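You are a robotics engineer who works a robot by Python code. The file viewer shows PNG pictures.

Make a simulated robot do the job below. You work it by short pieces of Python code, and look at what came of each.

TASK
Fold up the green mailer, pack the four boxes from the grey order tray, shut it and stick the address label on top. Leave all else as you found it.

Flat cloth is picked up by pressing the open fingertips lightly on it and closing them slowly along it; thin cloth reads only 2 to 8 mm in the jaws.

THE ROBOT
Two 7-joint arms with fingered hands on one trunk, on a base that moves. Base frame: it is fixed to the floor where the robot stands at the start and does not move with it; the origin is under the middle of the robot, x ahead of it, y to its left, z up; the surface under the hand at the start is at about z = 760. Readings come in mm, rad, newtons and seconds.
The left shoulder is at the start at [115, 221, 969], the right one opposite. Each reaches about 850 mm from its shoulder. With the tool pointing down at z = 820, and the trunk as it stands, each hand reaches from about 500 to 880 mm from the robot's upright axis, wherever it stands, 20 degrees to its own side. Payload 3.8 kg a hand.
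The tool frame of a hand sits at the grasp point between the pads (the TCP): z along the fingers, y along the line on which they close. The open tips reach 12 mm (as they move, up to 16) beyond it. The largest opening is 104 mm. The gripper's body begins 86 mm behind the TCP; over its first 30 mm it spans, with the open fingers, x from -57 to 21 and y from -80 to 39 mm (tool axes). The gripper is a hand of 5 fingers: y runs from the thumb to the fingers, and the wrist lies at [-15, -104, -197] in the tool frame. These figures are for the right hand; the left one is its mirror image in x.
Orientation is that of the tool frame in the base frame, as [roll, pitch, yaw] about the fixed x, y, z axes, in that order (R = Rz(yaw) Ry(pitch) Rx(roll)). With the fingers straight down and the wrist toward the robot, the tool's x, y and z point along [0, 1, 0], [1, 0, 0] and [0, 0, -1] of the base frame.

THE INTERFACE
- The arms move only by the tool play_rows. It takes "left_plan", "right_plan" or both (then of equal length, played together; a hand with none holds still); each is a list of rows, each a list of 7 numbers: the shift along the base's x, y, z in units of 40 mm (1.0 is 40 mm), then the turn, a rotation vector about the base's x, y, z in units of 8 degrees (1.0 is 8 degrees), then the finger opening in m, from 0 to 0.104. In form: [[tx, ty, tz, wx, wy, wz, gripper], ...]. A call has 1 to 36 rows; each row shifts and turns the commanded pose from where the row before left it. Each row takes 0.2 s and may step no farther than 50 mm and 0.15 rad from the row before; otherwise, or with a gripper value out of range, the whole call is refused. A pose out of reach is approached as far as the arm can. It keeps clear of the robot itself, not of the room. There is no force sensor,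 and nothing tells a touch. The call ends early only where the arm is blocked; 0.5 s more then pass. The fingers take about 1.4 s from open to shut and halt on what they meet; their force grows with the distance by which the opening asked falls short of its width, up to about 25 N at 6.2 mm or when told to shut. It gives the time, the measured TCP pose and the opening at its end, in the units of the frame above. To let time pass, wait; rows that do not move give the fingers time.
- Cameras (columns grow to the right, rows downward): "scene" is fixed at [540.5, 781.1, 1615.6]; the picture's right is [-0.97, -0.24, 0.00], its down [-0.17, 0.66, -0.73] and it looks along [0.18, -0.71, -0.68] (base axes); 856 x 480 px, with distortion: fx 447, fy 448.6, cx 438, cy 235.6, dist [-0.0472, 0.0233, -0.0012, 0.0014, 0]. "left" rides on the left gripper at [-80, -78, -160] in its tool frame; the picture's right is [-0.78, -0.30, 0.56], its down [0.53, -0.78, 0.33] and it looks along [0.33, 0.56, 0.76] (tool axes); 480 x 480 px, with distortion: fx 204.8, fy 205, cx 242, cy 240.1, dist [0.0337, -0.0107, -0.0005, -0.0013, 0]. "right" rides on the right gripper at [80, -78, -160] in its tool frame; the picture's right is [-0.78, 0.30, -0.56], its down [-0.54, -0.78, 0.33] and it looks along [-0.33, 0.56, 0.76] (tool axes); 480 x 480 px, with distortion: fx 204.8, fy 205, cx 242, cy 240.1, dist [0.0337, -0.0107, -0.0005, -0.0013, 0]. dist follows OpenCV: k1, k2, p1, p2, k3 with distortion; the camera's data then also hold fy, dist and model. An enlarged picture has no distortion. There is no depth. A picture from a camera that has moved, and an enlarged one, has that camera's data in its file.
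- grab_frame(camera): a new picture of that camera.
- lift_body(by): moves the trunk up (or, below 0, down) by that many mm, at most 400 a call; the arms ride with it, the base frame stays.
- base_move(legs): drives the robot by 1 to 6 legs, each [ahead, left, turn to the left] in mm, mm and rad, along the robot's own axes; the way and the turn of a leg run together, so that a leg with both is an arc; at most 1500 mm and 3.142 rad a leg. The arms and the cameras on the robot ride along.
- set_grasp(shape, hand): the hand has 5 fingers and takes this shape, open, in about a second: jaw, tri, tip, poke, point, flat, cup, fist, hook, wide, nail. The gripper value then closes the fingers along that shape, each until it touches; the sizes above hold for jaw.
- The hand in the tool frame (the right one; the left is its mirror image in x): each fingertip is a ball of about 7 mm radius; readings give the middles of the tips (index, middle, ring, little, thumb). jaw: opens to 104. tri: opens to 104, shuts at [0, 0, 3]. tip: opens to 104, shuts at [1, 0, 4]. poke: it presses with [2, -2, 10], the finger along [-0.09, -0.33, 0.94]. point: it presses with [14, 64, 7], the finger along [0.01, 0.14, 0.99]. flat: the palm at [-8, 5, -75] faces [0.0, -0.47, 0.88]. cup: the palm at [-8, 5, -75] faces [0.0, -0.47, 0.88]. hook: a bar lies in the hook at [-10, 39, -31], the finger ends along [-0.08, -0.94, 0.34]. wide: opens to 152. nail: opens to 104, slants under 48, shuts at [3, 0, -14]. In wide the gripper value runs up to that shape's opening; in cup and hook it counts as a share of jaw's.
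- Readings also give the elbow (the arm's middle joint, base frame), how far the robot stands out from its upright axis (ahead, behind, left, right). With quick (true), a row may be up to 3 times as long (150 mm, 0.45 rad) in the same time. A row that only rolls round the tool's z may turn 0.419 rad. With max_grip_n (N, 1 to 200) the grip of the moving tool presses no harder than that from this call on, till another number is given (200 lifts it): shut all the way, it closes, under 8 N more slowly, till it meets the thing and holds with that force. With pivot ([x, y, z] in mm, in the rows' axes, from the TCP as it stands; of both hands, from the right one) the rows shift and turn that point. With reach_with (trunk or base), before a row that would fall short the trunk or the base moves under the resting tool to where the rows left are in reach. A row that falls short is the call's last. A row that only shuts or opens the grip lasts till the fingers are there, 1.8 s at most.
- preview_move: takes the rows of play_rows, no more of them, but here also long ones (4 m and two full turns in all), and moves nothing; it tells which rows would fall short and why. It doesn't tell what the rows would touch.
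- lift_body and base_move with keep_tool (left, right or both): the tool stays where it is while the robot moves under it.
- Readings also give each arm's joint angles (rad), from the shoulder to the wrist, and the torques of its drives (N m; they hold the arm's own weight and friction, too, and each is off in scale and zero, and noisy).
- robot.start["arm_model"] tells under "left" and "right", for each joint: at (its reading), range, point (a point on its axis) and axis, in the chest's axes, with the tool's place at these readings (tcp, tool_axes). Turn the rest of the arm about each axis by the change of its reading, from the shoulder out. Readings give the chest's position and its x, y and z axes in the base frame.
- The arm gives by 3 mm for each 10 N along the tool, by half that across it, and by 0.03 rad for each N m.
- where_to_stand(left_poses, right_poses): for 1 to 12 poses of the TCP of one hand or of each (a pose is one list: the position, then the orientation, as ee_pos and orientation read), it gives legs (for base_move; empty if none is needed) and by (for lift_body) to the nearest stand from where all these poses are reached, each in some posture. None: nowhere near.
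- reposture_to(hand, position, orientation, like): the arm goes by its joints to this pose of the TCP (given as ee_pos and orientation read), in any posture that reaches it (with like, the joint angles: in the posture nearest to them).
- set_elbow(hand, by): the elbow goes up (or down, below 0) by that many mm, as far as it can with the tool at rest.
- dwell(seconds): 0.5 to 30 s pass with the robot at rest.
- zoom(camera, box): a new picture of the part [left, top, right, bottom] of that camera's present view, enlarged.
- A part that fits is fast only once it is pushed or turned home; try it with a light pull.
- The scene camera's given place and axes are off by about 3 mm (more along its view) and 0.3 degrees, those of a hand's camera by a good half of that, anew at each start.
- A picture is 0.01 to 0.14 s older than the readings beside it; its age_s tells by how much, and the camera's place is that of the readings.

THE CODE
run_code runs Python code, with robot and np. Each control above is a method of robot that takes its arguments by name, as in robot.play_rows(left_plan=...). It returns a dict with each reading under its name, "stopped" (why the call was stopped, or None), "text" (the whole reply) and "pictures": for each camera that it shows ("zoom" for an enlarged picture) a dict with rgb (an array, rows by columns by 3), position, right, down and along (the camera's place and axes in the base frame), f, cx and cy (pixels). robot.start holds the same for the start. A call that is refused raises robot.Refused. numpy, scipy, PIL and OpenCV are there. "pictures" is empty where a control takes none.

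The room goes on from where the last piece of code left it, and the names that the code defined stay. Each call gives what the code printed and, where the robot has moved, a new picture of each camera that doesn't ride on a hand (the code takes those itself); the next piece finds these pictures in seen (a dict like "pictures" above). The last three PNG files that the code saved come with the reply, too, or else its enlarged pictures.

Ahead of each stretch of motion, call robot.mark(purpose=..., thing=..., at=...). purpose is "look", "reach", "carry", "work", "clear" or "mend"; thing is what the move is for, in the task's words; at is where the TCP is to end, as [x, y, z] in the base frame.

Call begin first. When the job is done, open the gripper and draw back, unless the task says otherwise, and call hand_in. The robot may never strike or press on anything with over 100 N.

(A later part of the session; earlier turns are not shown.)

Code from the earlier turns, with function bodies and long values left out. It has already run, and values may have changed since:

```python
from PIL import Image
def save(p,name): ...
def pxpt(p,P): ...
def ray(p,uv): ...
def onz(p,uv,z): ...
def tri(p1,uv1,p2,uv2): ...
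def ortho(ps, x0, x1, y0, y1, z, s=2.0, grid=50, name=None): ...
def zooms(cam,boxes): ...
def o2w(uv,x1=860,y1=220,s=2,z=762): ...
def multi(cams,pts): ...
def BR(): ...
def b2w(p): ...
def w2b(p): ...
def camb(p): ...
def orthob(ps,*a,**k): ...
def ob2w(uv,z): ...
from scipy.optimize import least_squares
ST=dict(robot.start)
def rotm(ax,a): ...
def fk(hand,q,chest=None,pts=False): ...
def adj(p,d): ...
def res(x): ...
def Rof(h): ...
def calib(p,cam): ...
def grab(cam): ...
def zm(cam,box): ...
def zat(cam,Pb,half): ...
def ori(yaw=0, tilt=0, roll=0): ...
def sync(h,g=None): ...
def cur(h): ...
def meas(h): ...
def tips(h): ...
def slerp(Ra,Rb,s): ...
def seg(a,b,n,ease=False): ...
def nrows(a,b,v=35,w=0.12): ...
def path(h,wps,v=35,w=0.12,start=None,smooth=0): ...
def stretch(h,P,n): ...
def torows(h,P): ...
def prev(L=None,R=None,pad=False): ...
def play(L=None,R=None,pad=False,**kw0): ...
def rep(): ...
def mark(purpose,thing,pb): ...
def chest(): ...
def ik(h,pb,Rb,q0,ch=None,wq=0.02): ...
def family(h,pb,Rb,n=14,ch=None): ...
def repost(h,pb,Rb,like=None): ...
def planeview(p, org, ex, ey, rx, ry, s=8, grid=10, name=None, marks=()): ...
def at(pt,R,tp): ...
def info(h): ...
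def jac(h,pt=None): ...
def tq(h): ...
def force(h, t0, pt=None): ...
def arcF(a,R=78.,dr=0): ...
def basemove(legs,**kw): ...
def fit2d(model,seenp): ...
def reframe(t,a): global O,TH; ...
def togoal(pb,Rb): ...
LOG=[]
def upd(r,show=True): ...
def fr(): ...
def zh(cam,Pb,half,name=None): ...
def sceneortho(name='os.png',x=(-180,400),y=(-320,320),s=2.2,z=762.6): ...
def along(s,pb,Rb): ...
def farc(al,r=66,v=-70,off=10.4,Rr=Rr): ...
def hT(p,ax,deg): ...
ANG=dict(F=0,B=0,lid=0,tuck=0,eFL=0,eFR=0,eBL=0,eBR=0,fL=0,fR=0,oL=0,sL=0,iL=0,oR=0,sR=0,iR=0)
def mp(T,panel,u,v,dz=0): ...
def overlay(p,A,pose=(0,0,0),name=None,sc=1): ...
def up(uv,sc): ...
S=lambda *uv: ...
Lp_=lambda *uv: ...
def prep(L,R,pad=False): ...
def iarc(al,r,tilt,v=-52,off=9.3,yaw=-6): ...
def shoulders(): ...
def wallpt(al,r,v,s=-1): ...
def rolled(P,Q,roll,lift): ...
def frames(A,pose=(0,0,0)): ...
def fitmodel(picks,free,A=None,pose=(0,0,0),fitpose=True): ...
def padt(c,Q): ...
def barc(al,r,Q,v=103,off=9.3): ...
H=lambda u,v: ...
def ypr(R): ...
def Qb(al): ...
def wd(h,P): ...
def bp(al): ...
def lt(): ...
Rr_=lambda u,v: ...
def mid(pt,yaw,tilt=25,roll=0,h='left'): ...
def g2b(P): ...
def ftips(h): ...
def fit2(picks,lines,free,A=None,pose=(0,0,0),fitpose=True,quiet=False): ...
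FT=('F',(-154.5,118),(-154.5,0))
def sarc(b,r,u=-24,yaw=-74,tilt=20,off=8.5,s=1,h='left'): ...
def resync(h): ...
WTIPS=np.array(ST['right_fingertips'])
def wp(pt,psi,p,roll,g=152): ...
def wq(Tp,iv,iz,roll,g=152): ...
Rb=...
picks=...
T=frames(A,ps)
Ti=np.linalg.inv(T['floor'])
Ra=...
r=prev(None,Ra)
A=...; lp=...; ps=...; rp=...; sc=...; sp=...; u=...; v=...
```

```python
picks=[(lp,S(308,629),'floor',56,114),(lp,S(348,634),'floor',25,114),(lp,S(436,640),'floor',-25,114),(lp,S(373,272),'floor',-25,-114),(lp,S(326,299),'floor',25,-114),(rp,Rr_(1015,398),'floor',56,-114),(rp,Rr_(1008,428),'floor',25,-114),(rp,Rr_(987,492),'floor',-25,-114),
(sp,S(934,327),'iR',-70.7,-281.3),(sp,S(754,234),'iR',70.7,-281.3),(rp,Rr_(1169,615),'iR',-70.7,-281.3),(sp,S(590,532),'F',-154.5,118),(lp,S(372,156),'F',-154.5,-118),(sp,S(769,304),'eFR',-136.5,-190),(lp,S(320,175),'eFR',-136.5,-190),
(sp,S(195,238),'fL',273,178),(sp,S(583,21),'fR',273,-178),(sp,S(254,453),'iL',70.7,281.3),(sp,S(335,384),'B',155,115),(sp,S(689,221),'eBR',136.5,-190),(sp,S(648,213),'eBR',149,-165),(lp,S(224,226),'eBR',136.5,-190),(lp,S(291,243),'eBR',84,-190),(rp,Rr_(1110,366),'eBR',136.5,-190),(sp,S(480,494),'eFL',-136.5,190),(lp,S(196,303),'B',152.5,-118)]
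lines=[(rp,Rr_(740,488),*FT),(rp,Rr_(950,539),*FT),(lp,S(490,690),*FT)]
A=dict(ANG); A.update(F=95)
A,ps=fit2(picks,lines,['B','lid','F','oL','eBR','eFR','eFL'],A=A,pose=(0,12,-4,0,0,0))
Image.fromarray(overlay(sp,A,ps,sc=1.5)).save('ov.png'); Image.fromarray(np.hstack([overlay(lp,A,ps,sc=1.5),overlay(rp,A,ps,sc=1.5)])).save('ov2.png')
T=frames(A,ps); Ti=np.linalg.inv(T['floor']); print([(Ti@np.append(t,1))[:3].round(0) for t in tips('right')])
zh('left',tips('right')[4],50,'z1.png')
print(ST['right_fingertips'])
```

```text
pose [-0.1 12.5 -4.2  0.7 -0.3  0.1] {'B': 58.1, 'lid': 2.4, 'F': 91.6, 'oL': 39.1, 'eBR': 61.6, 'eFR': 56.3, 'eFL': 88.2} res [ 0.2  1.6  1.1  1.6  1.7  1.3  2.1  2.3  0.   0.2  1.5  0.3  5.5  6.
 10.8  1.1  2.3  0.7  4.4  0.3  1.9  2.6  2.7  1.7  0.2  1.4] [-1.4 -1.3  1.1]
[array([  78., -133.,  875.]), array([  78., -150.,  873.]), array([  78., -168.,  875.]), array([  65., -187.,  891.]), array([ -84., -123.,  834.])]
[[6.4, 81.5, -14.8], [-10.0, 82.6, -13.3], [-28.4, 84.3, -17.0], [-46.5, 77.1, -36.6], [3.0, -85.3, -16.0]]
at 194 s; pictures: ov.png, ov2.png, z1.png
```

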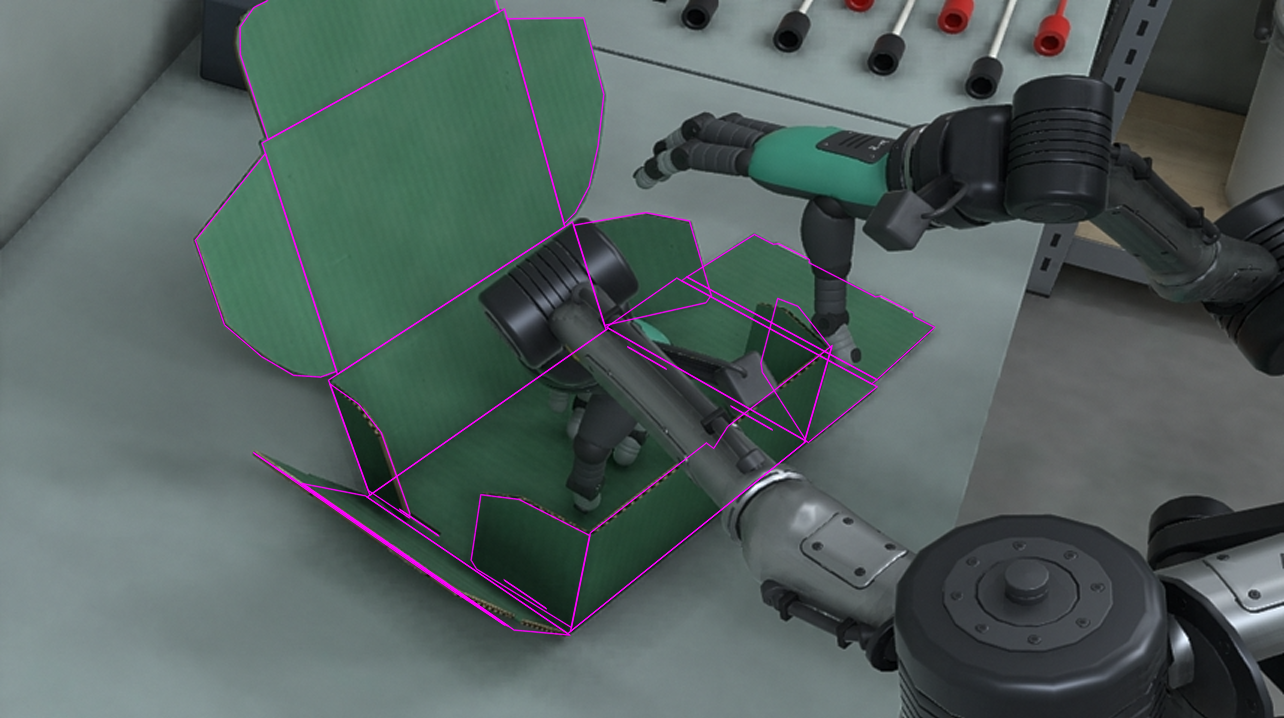

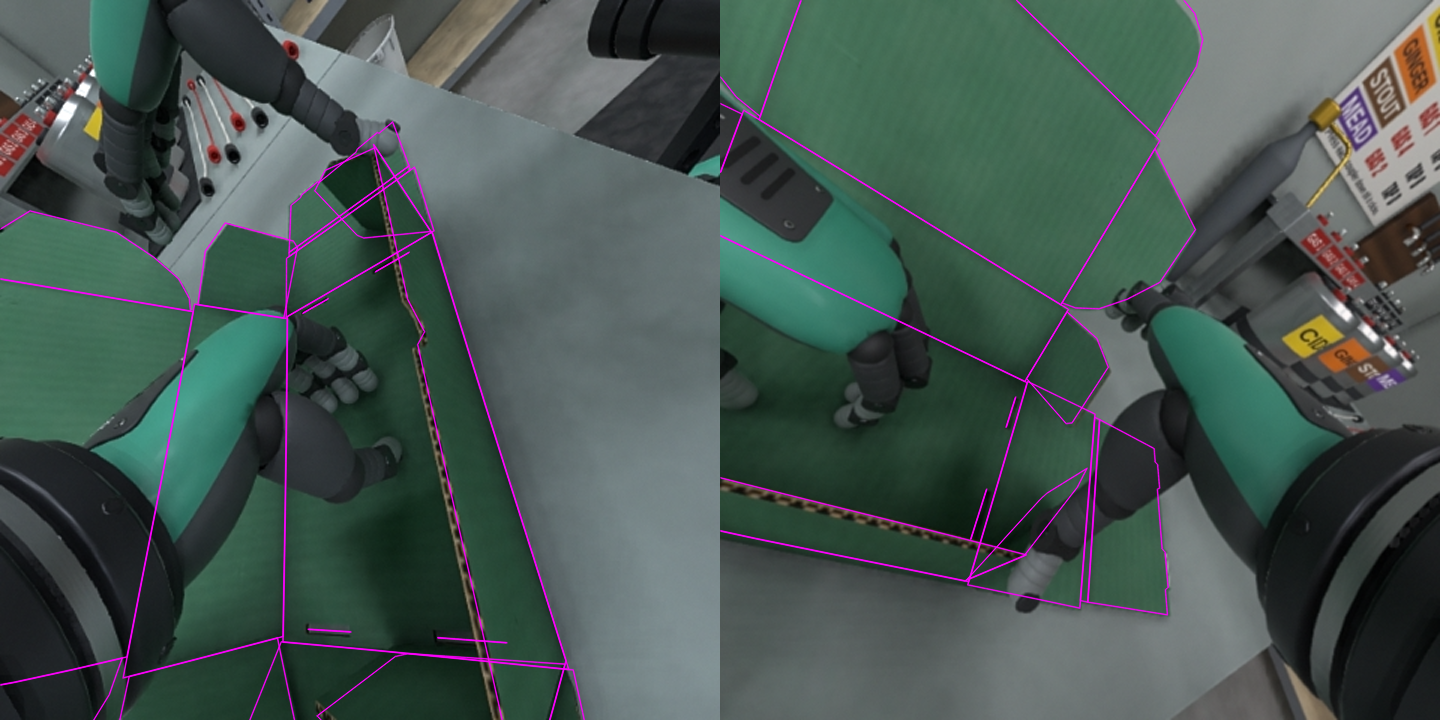

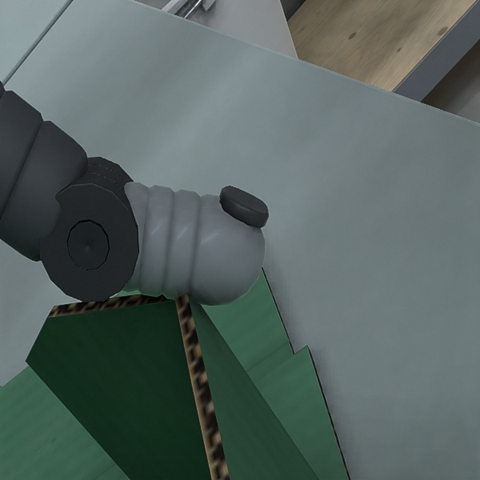

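```python
reframe((-0.1,12.5),np.radians(-4.2)); ANG.update(B=58.5,F=90,oL=39,eBR=61.6,eFR=60,eFL=88,eBL=66)
print((cur('right')[0]+WTIPS@cur('right')[1].T).round(0).tolist()); print(tips('right').round(0).tolist())
Ra=[wq((-91,-121,833),-134,866,3),wq((-97,-113,832),-134,864,2),wq((-97,-106,829),-135,860,1),wq((-96,-104,827),-135,854,1),wq((-96,-104,826),-135,848,1)]
for P in Ra: print((P[0]+WTIPS@P[1].T).round(0).tolist(),wd('right',P)[0])
r=prev(None,Ra)
if 'fall short' not in r['text']:
    mark('mend','green mailer: back wall',Ra[-1][0])
    play(None,Ra)
    sc=grab('scene'); u,v=pxpt(sc,b2w([0,-80,830]))[0]
    sp=zm('scene',[u-100,v-56,u+100,v+56]); rp=grab('right'); lp=grab('left')
    A=dict(ANG); ps=(0,0,0)
    Image.fromarray(overlay(sp,A,ps,sc=1.5)).save('ov.png'); Image.fromarray(np.hstack([overlay(lp,A,ps,sc=1.5),overlay(rp,A,ps,sc=1.5)])).save('ov2.png')
    z1=zh('left',tips('right')[0],45); z2=zh('right',tips('right')[0],45); z3=zh('left',tips('right')[4],45)
    Image.fromarray(np.hstack([np.asarray(z['rgb']) for z in (z1,z2,z3)])).save('z1.png')
    print(tips('right').round(0))
```

```text
frame [ 462.  -184.9    0. ] -33.3 edge [array([-173., -137.,  760.]), array([-277.,  145.,  760.])]
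[[82.0, -134.0, 866.0], [79.0, -151.0, 863.0], [78.0, -169.0, 866.0], [64.0, -185.0, 882.0], [-78.0, -123.0, 828.0]]
[[78.0, -133.0, 876.0], [78.0, -149.0, 874.0], [78.0, -168.0, 877.0], [65.0, -186.0, 893.0], [-83.0, -123.0, 836.0]]
[[70.0, -134.0, 866.0], [67.0, -151.0, 863.0], [66.0, -169.0, 866.0], [52.0, -185.0, 882.0], [-91.0, -121.0, 833.0]] 322.0
[[63.0, -134.0, 864.0], [60.0, -151.0, 861.0], [57.0, -168.0, 865.0], [43.0, -183.0, 881.0], [-97.0, -113.0, 832.0]] 331.0
[[62.0, -135.0, 860.0], [58.0, -152.0, 858.0], [55.0, -169.0, 861.0], [39.0, -183.0, 878.0], [-97.0, -106.0, 829.0]] 343.0
[[64.0, -135.0, 854.0], [59.0, -152.0, 852.0], [56.0, -169.0, 855.0], [41.0, -183.0, 872.0], [-96.0, -104.0, 827.0]] 347.0
[[64.0, -135.0, 848.0], [59.0, -152.0, 846.0], [56.0, -169.0, 849.0], [42.0, -183.0, 867.0], [-96.0, -104.0, 826.0]] 348.0
preview 5 rows: every row is in reach
right fingertips at the last pose, as now bent (base frame): [[441.0, -333.0, 850.0], [430.0, -346.0, 847.0], [418.0, -358.0, 851.0], [398.0, -364.0, 870.0], [326.0, -215.0, 828.0]]
t 195.5
  left [-12.8   8.2 774.8] err [ 1.3 -1.8 12.8] [ 0.1 -0.3 -0.1] w 40.4 q [ 1.38  0.66 -1.44  1.53  1.83 -1.08 -1.07] elbow [-327.  229. 1012.]
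  right [ -15.9 -121.6  834.6] err [-1.5  1.6 11.4] [0.5 0.6 0.3] w 151.7 q [ 0.37  0.01 -0.74  2.15 -0.69 -1.98  1.01] elbow [-232. -370.  821.]
[[  62. -133.  860.]
 [  60. -149.  858.]
 [  57. -167.  862.]
 [  44. -183.  880.]
 [ -99. -105.  838.]]
at 196 s; pictures: scene, ov.png, ov2.png, z1.png
```

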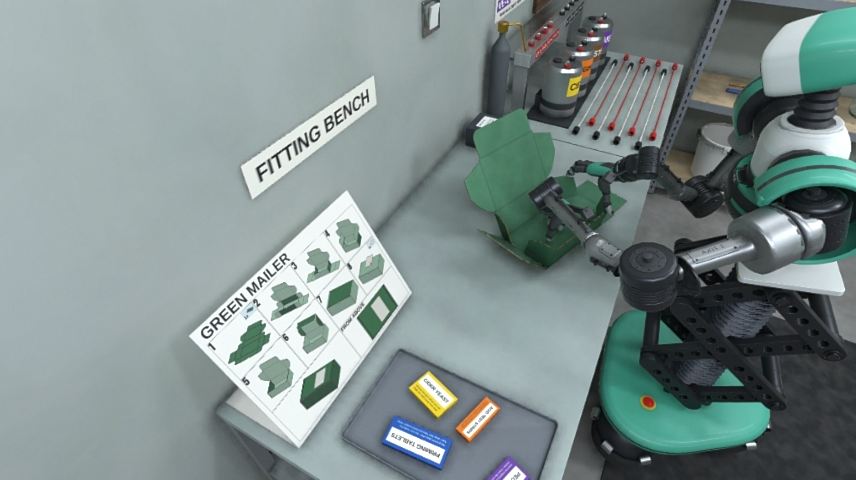

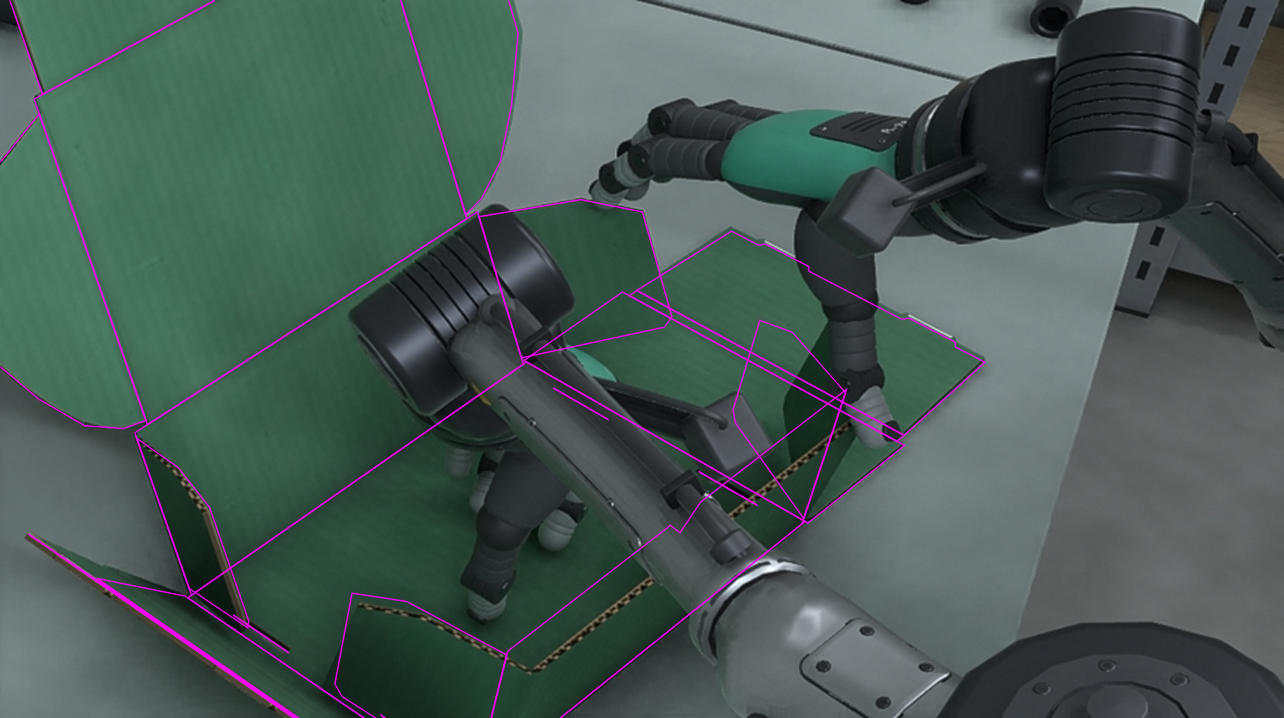

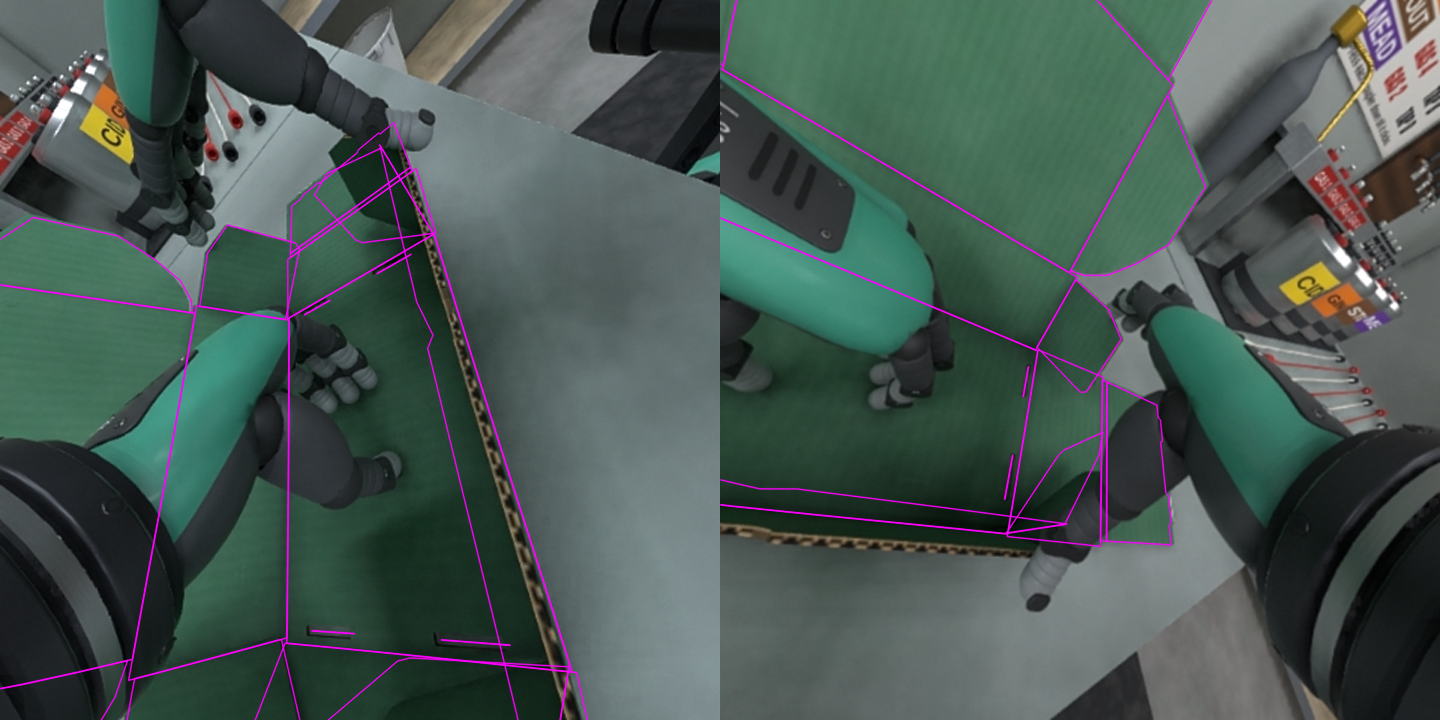

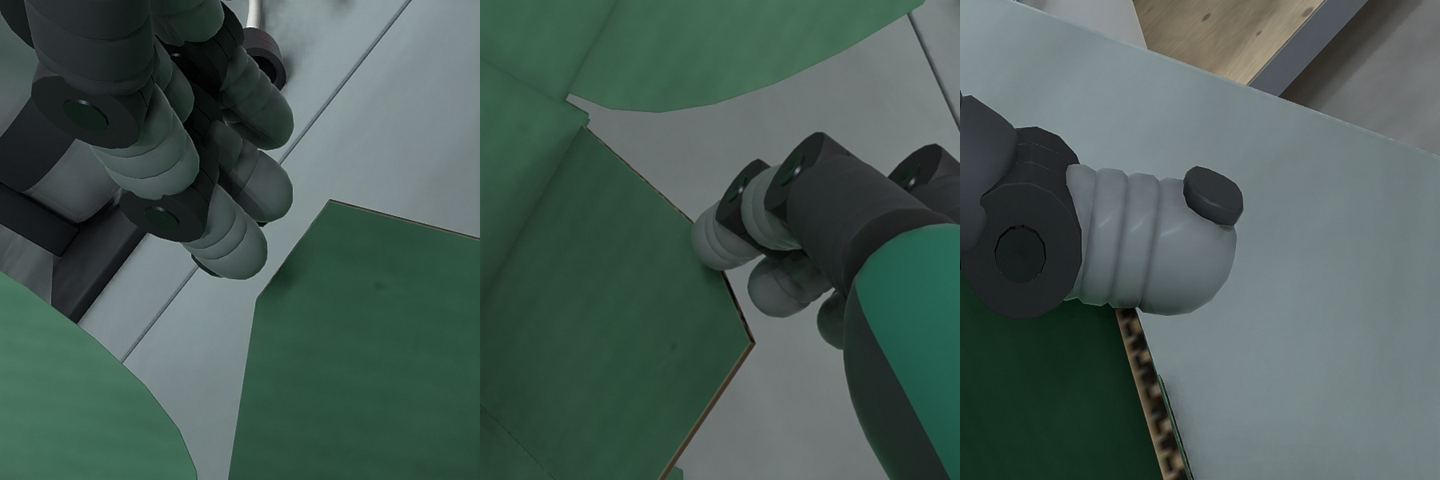

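```python
print(ST['right_fingertips'],ST['right_joint torques'],ST['left_joint torques'])
for h in ('left','right'): print(h,(ftips(h)-tips(h)).mean(0).round(1),(cur(h)[0]-meas(h)[0]).round(1))
for l in LOG[-9:]: print(l['chest position'],l['chest axes'][0],l['right_joint torques'],l['right_fingertips'][4])
```

```text
[[6.4, 81.5, -14.8], [-10.0, 82.6, -13.3], [-28.4, 84.3, -17.0], [-46.5, 77.1, -36.6], [-2.1, -83.9, -14.6]] [8.81, -1.91, 1.4, 4.19, -0.46, 0.86, 0.06] [10.84, 1.02, 2.79, 0.96, -0.54, -0.25, -0.09]
left [ -1.    1.9 -12.6] [ -1.3   1.8 -12.8]
right [  1.2  -1.8 -10.7] [  1.5  -1.6 -11.4]
[-13.0, -146.9, 1118.0] [0.9696, -0.1498, -0.1936] [3.85, 3.69, 2.98, 7.19, 0.56, 0.63, -0.03] [0.6, -60.0, 0.8]
[-13.1, -146.8, 1118.0] [0.9696, -0.1498, -0.1934] [4.46, 3.56, 2.79, 6.84, 0.59, 0.64, -0.02] [0.6, -60.0, 0.8]
[-13.1, -146.8, 1118.0] [0.9696, -0.1498, -0.1934] [4.41, 3.75, 2.87, 6.99, 0.56, 0.7, -0.04] [0.8, -82.6, -14.4]
[-14.6, -148.6, 1119.6] [0.9701, -0.1497, -0.1911] [6.14, 2.78, 1.33, 7.28, 0.62, -0.01, -0.1] [0.1, -83.3, -14.9]
[-14.7, -148.5, 1119.4] [0.9701, -0.1499, -0.1911] [5.51, 0.79, 0.86, 7.29, 0.29, 0.64, -0.04] [2.4, -82.9, -15.4]
[-13.8, -146.3, 1117.6] [0.9698, -0.1496, -0.1928] [2.04, -1.11, -1.8, 8.76, 0.17, 1.63, 0.05] [-1.8, -82.7, -14.9]
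[-16.1, -146.9, 1120.0] [0.9704, -0.1498, -0.1893] [9.51, -0.51, 0.28, 11.01, 0.71, 2.54, 0.34] [-1.3, -83.6, -15.5]
[-13.7, -146.0, 1119.5] [0.9699, -0.1496, -0.192] [9.22, -1.91, 1.45, 5.55, -0.5, 1.69, 0.32] [3.0, -85.3, -16.0]
[-14.4, -146.2, 1118.9] [0.9701, -0.1499, -0.1906] [8.81, -1.91, 1.4, 4.19, -0.46, 0.86, 0.06] [-2.1, -83.9, -14.6]
at 196 s; pictures: scene
```

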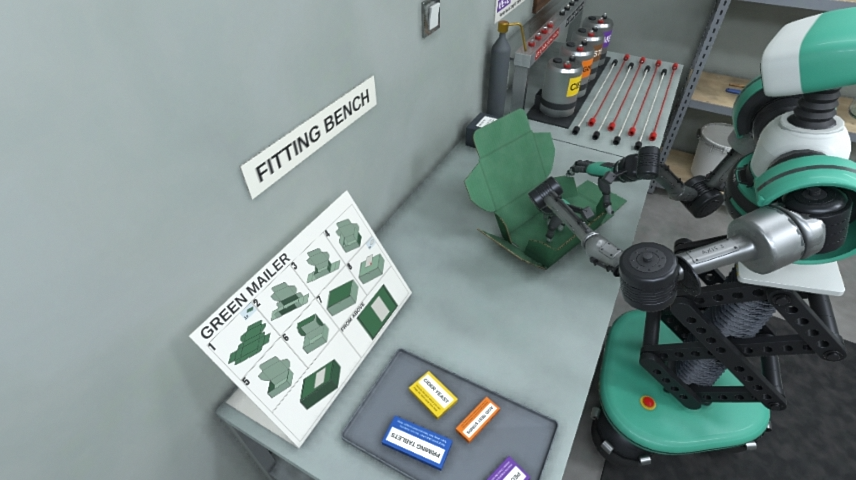

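```python
p,R=meas('right')
def on_toolx(pic,uv,x):
    c=camb(pic); d=ray(c,uv); o=R.T@(c['position']-p); dd=R.T@d; t=(x-o[0])/dd[0]; q=o+t*dd; return q.round(1),(p+R@q).round(1)
print('IP',on_toolx(z3,(60,250),8)); print('tip',on_toolx(z3,(222,255),-2)); print('edge',on_toolx(z3,(165,310),2))
print('idx DIP',on_toolx(z1,(162,216),15)); print('idx PIP',on_toolx(z1,(85,113),16)); print('idx tip',on_toolx(z1,(235,252),6.4))
print('thumb MP',on_toolx(lp,S(305,85),4)); print('thumb base',on_toolx(lp,S(215,25),4))
lines=[(rp,Rr_(740,528),*FT),(rp,Rr_(950,548),*FT),(lp,S(545,690),*FT),(lp,S(430,250),*FT)]
A,ps=fit2([(sp,S(532,672),'F',-154.5,118)],lines,['F'],A=ANG,pose=(0,0,0),fitpose=False)
print(mp(frames(A),'F',-154.5,-105))
```

```text
IP (array([  8. , -63.7, -28.8]), array([-79.6, -99.9, 855.3]))
tip (array([ -2. , -81.1, -13.5]), array([ -96.6, -106. ,  837.6]))
edge (array([  2. , -72.1, -11.9]), array([ -86.8, -104. ,  837.2]))
idx DIP (array([ 15. ,  78.9, -30.3]), array([  59.7, -123.8,  875.1]))
idx PIP (array([ 16. ,  67.7, -51.3]), array([  46.4, -120.3,  894.4]))
idx tip (array([  6.4,  84.9, -13. ]), array([  66. , -133.6,  858.4]))
thumb MP (array([  4. , -43.8, -56.1]), array([ -64.7, -107.9,  884.8]))
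thumb base (array([  4. , -23.6, -86. ]), array([ -49. , -112.2,  917. ]))
pose [0. 0. 0.] {'F': 81.4} res [1.4] [-0.7 -1.9  4.5  1.4]
[ -88.2083471  -105.          838.71624089]
at 196 s; pictures: none, as the robot has not moved
```

```python
Ra=[wq((-94,-105,831),-135,850,1),wq((-90,-105,833),-136,847,1),wq((-89,-105,833),-136,842,1)]
for P in Ra: print((P[0]+WTIPS@P[1].T).round(0).tolist())
mark('work','green mailer: front and back walls',Ra[-1][0])
play(None,Ra)
def look3(pt=(0,-80,830),half=100,A=None,ps=(0,0,0),zs=None):
    global sc,sp,rp,lp
    sc=grab('scene'); u,v=pxpt(sc,b2w(pt))[0]
    sp=zm('scene',[u-half,v-half*0.56,u+half,v+half*0.56]); rp=grab('right'); lp=grab('left'); A=A or ANG
    Image.fromarray(overlay(sp,A,ps,sc=1.5)).save('ov.png'); Image.fromarray(np.hstack([overlay(lp,A,ps,sc=1.5),overlay(rp,A,ps,sc=1.5)])).save('ov2.png')
    if zs:
        global ZS; ZS=[zh(c,p_,h_) for c,p_,h_ in zs]
        Image.fromarray(np.hstack([np.asarray(z['rgb']) for z in ZS])).save('z1.png')
look3(zs=[('left',tips('right')[0],45),('right',tips('right')[0],45),('left',tips('right')[4],45)])
print(tips('right').round(0),ST['right_fingertips'])
```

```text
[[67.0, -135.0, 850.0], [62.0, -152.0, 848.0], [59.0, -169.0, 851.0], [45.0, -183.0, 869.0], [-94.0, -105.0, 831.0]]
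[[71.0, -136.0, 847.0], [66.0, -153.0, 845.0], [63.0, -170.0, 848.0], [50.0, -184.0, 866.0], [-90.0, -105.0, 833.0]]
[[73.0, -136.0, 842.0], [67.0, -153.0, 840.0], [65.0, -170.0, 843.0], [52.0, -184.0, 861.0], [-89.0, -105.0, 833.0]]
t 196.6
  left [-12.5   8.  774.4] err [ 1.7 -2.  12.4] [-0.1 -0.3 -0.3] w 42.5 q [ 1.38  0.66 -1.44  1.53  1.83 -1.08 -1.08] elbow [-327.  229. 1012.]
  right [  -9.8 -123.6  831.8] err [-2.   0.3  8.2] [0.  0.2 0.3] w 151.7 q [ 0.38 -0.01 -0.67  2.14 -0.63 -1.99  0.98] elbow [-228. -361.  819.]
[[  70. -135.  851.]
 [  68. -151.  850.]
 [  65. -170.  853.]
 [  53. -186.  872.]
 [ -92. -104.  842.]] [[6.4, 81.5, -14.8], [-10.0, 82.6, -13.3], [-28.4, 84.3, -17.0], [-46.5, 77.1, -36.6], [1.6, -83.7, -14.5]]
at 197 s; pictures: scene, ov.png, ov2.png, z1.png
```

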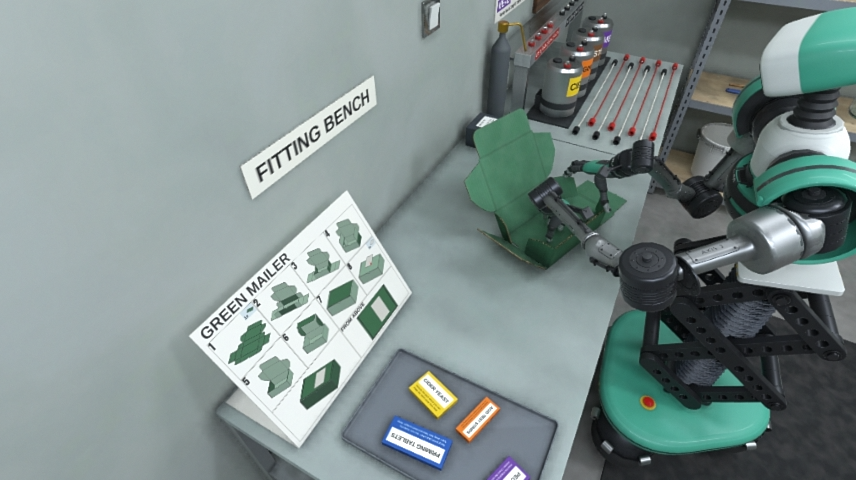

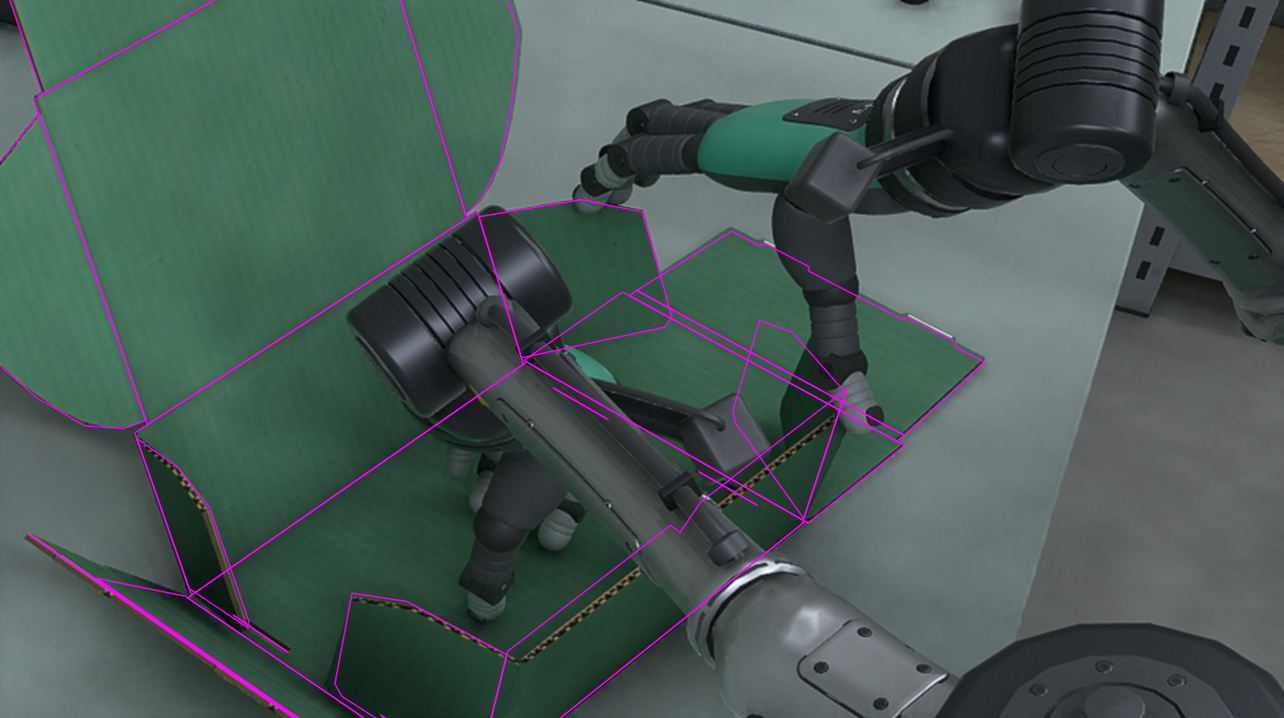

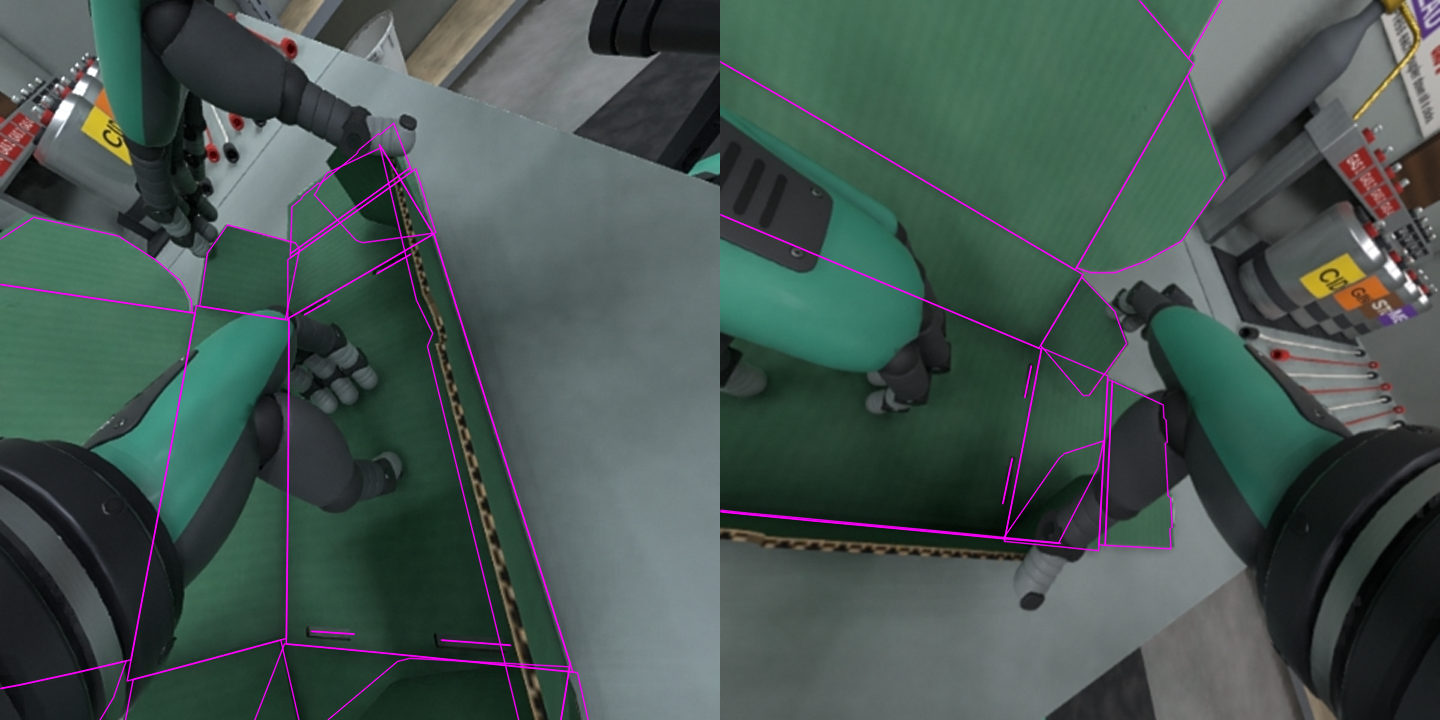

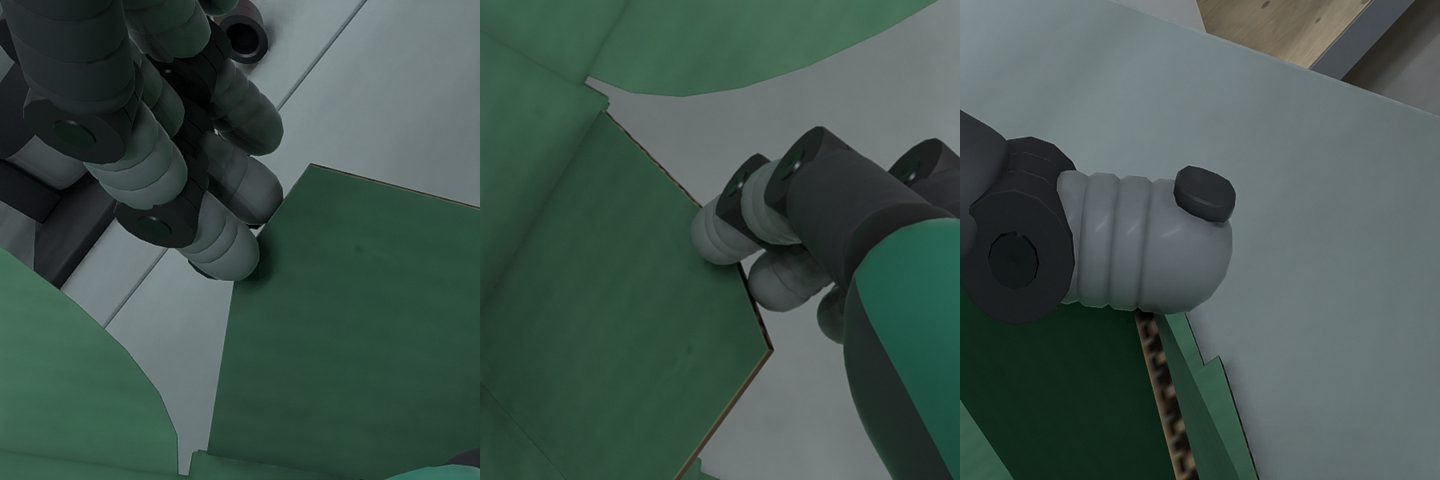

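```python
def wtips(g):
    s=max(0,(g-104)/48)**1.5
    return np.array([6.2,g/2+6.3,3-16.4*s]),np.array([0.8,-(g/2+6.8-(g<104)*(-1)),2-16.4*s])
def wg(Tp,Ip,roll=1):
    Tp=np.array(Tp,float); d=np.array(Ip,float)-Tp
    from scipy.optimize import brentq
    g=brentq(lambda g:np.linalg.norm(wtips(g)[0]-wtips(g)[1])-np.linalg.norm(d),0,175); a,b=wtips(g)
    def Qx(x): return rotm([0,0,1],x[0])@rotm([0,1,0],-x[1])@ori(0,0,roll)
    x=least_squares(lambda x:Qx(x)@(a-b)-d,[0.01,0.1]).x; Q=Qx(x); return (at(Tp,Q,b),Q,min(g,152))
Ra=[wq((-89,-105,832),-136,837,1),wg((-88,-105,830),(65,-135.5,836)),wg((-87,-105,828),(59,-135,835)),wg((-86,-105,826),(53,-134.5,834))]
for P in Ra: print(P[0].round(1),ypr(P[1]),round(P[2],1))
play(None,Ra+[Ra[-1]])
A=dict(ANG); A.update(B=70,F=88)
look3(A=A,zs=[('left',tips('right')[0],45),('right',tips('right')[0],45),('left',tips('right')[4],45)])
print(tips('right').round(0),ST['right_fingertips'])
```

```text
[  -8.1 -123.8  820.6] [-12.7   2.1   1. ] 152
[ -11.6 -123.6  823.5] [-13.2   2.5   1. ] 142.9
[ -14.2 -123.4  825. ] [-13.6   3.    1. ] 136.0
[ -16.9 -123.2  826.3] [-14.1   3.6   1. ] 129.1
t 198.1
  left [-13.2   6.6 774.9] err [ 0.9 -3.4 12.9] [-0.4 -0.2 -0.3] w 41.3 q [ 1.37  0.66 -1.44  1.52  1.84 -1.08 -1.08] elbow [-328.  230. 1012.]
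  right [ -18.5 -124.3  833.6] err [-1.7 -1.1  7.3] [0.  0.5 0.2] w 146.7 q [ 0.38 -0.02 -0.69  2.14 -0.66 -2.02  0.99] elbow [-233. -358.  819.]
[[  57. -137.  849.]
 [  56. -155.  849.]
 [  49. -169.  847.]
 [  39. -185.  868.]
 [ -95. -107.  841.]] [[6.3, 77.2, -10.7], [-11.2, 80.5, -11.7], [-27.3, 76.7, -10.1], [-44.1, 72.0, -30.9], [-1.6, -77.6, -11.2]]
at 198 s; pictures: scene, ov.png, ov2.png, z1.png
```

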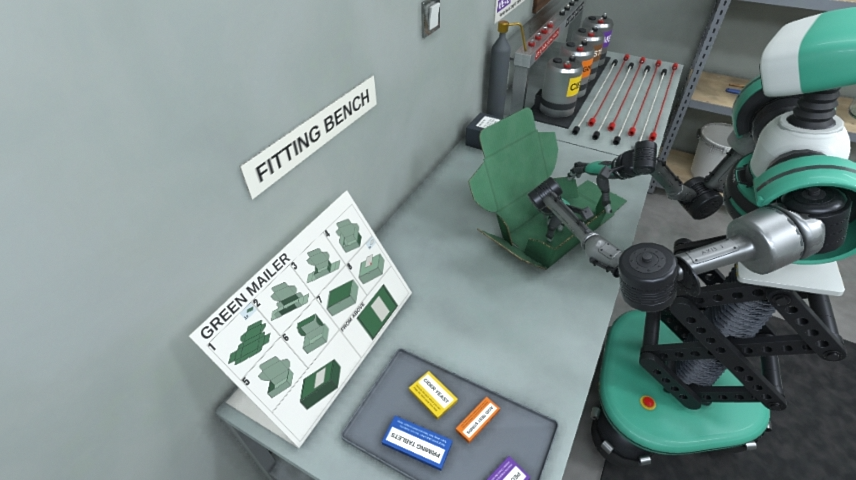

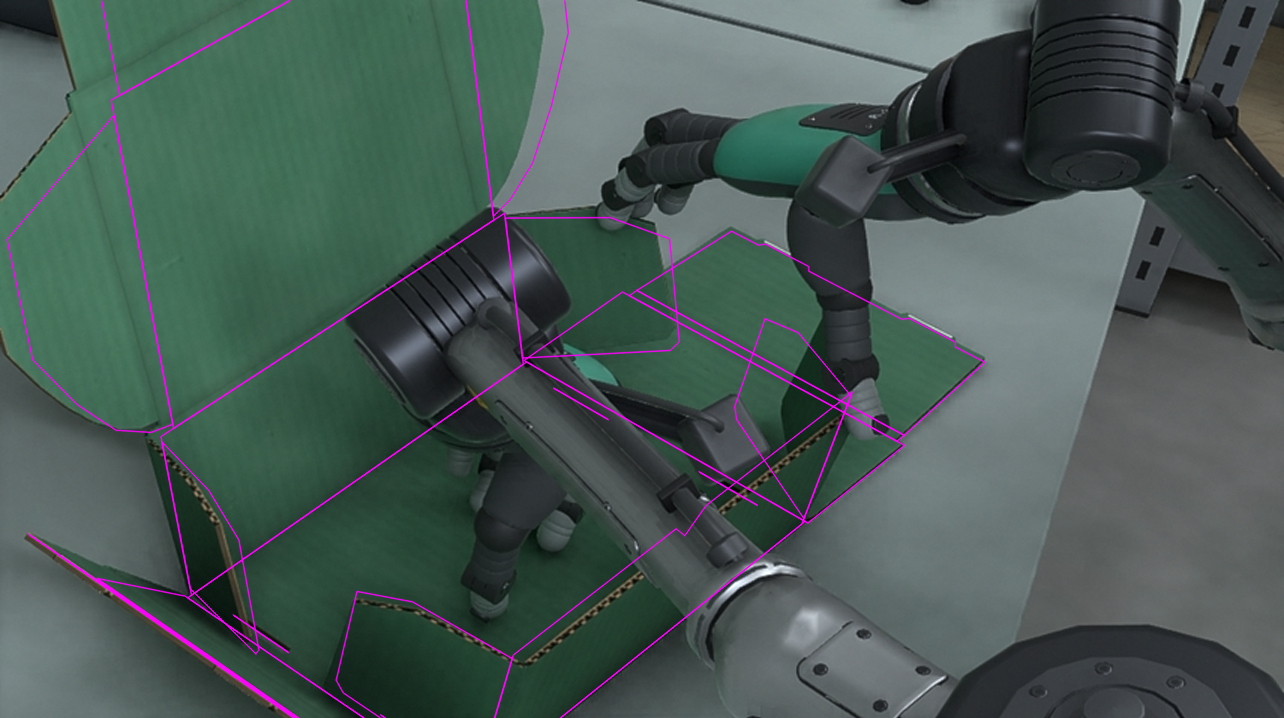

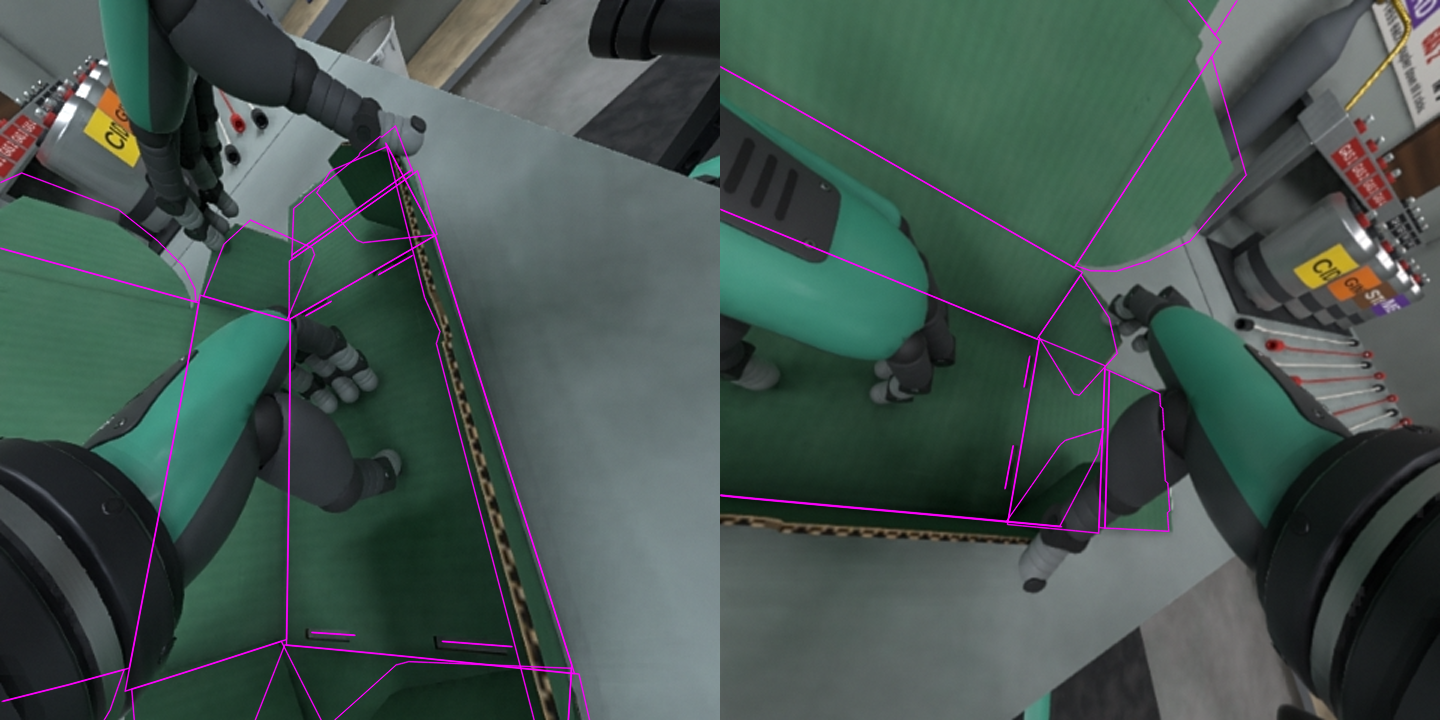

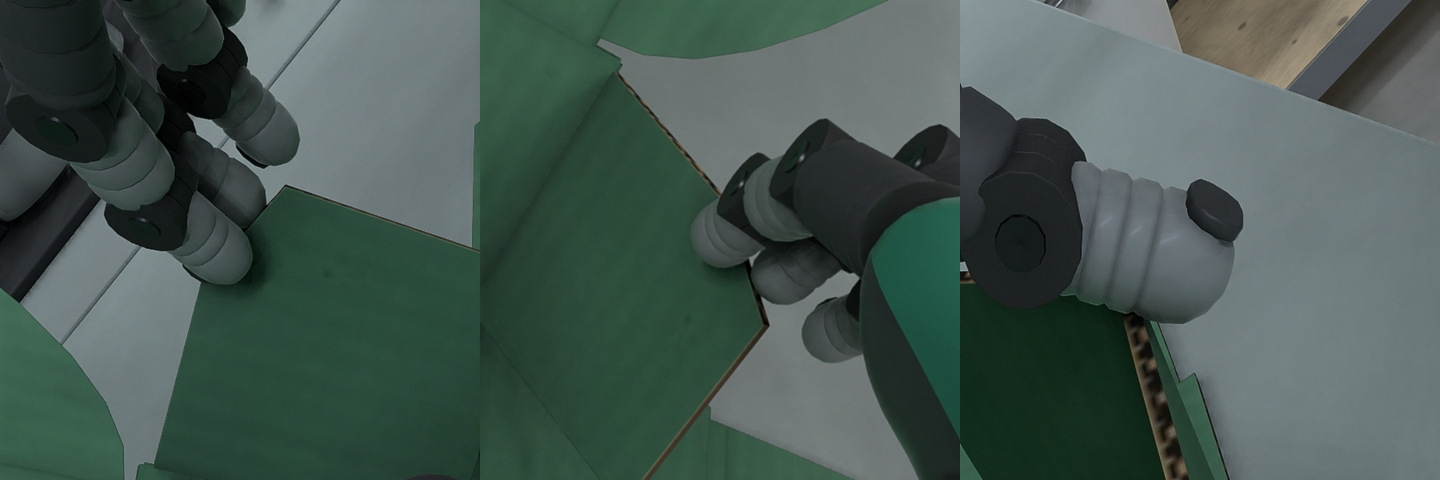

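```python
def tooltips(h):
    p,R,_=cur(h); return (ftips(h)-p)@R
print(tooltips('right').round(0))
A=dict(ANG); A.update(B=68,F=88)
look3(A=A,zs=[('left',tips('right')[0],45),('right',tips('right')[0],45),('left',tips('right')[4],45)])
```

```text
[[  6.  77. -11.]
 [-11.  81. -11.]
 [-28.  76.  -9.]
 [-44.  72. -31.]
 [ -2. -78. -11.]]
at 198 s; pictures: scene, ov.png, ov2.png, z1.png
```

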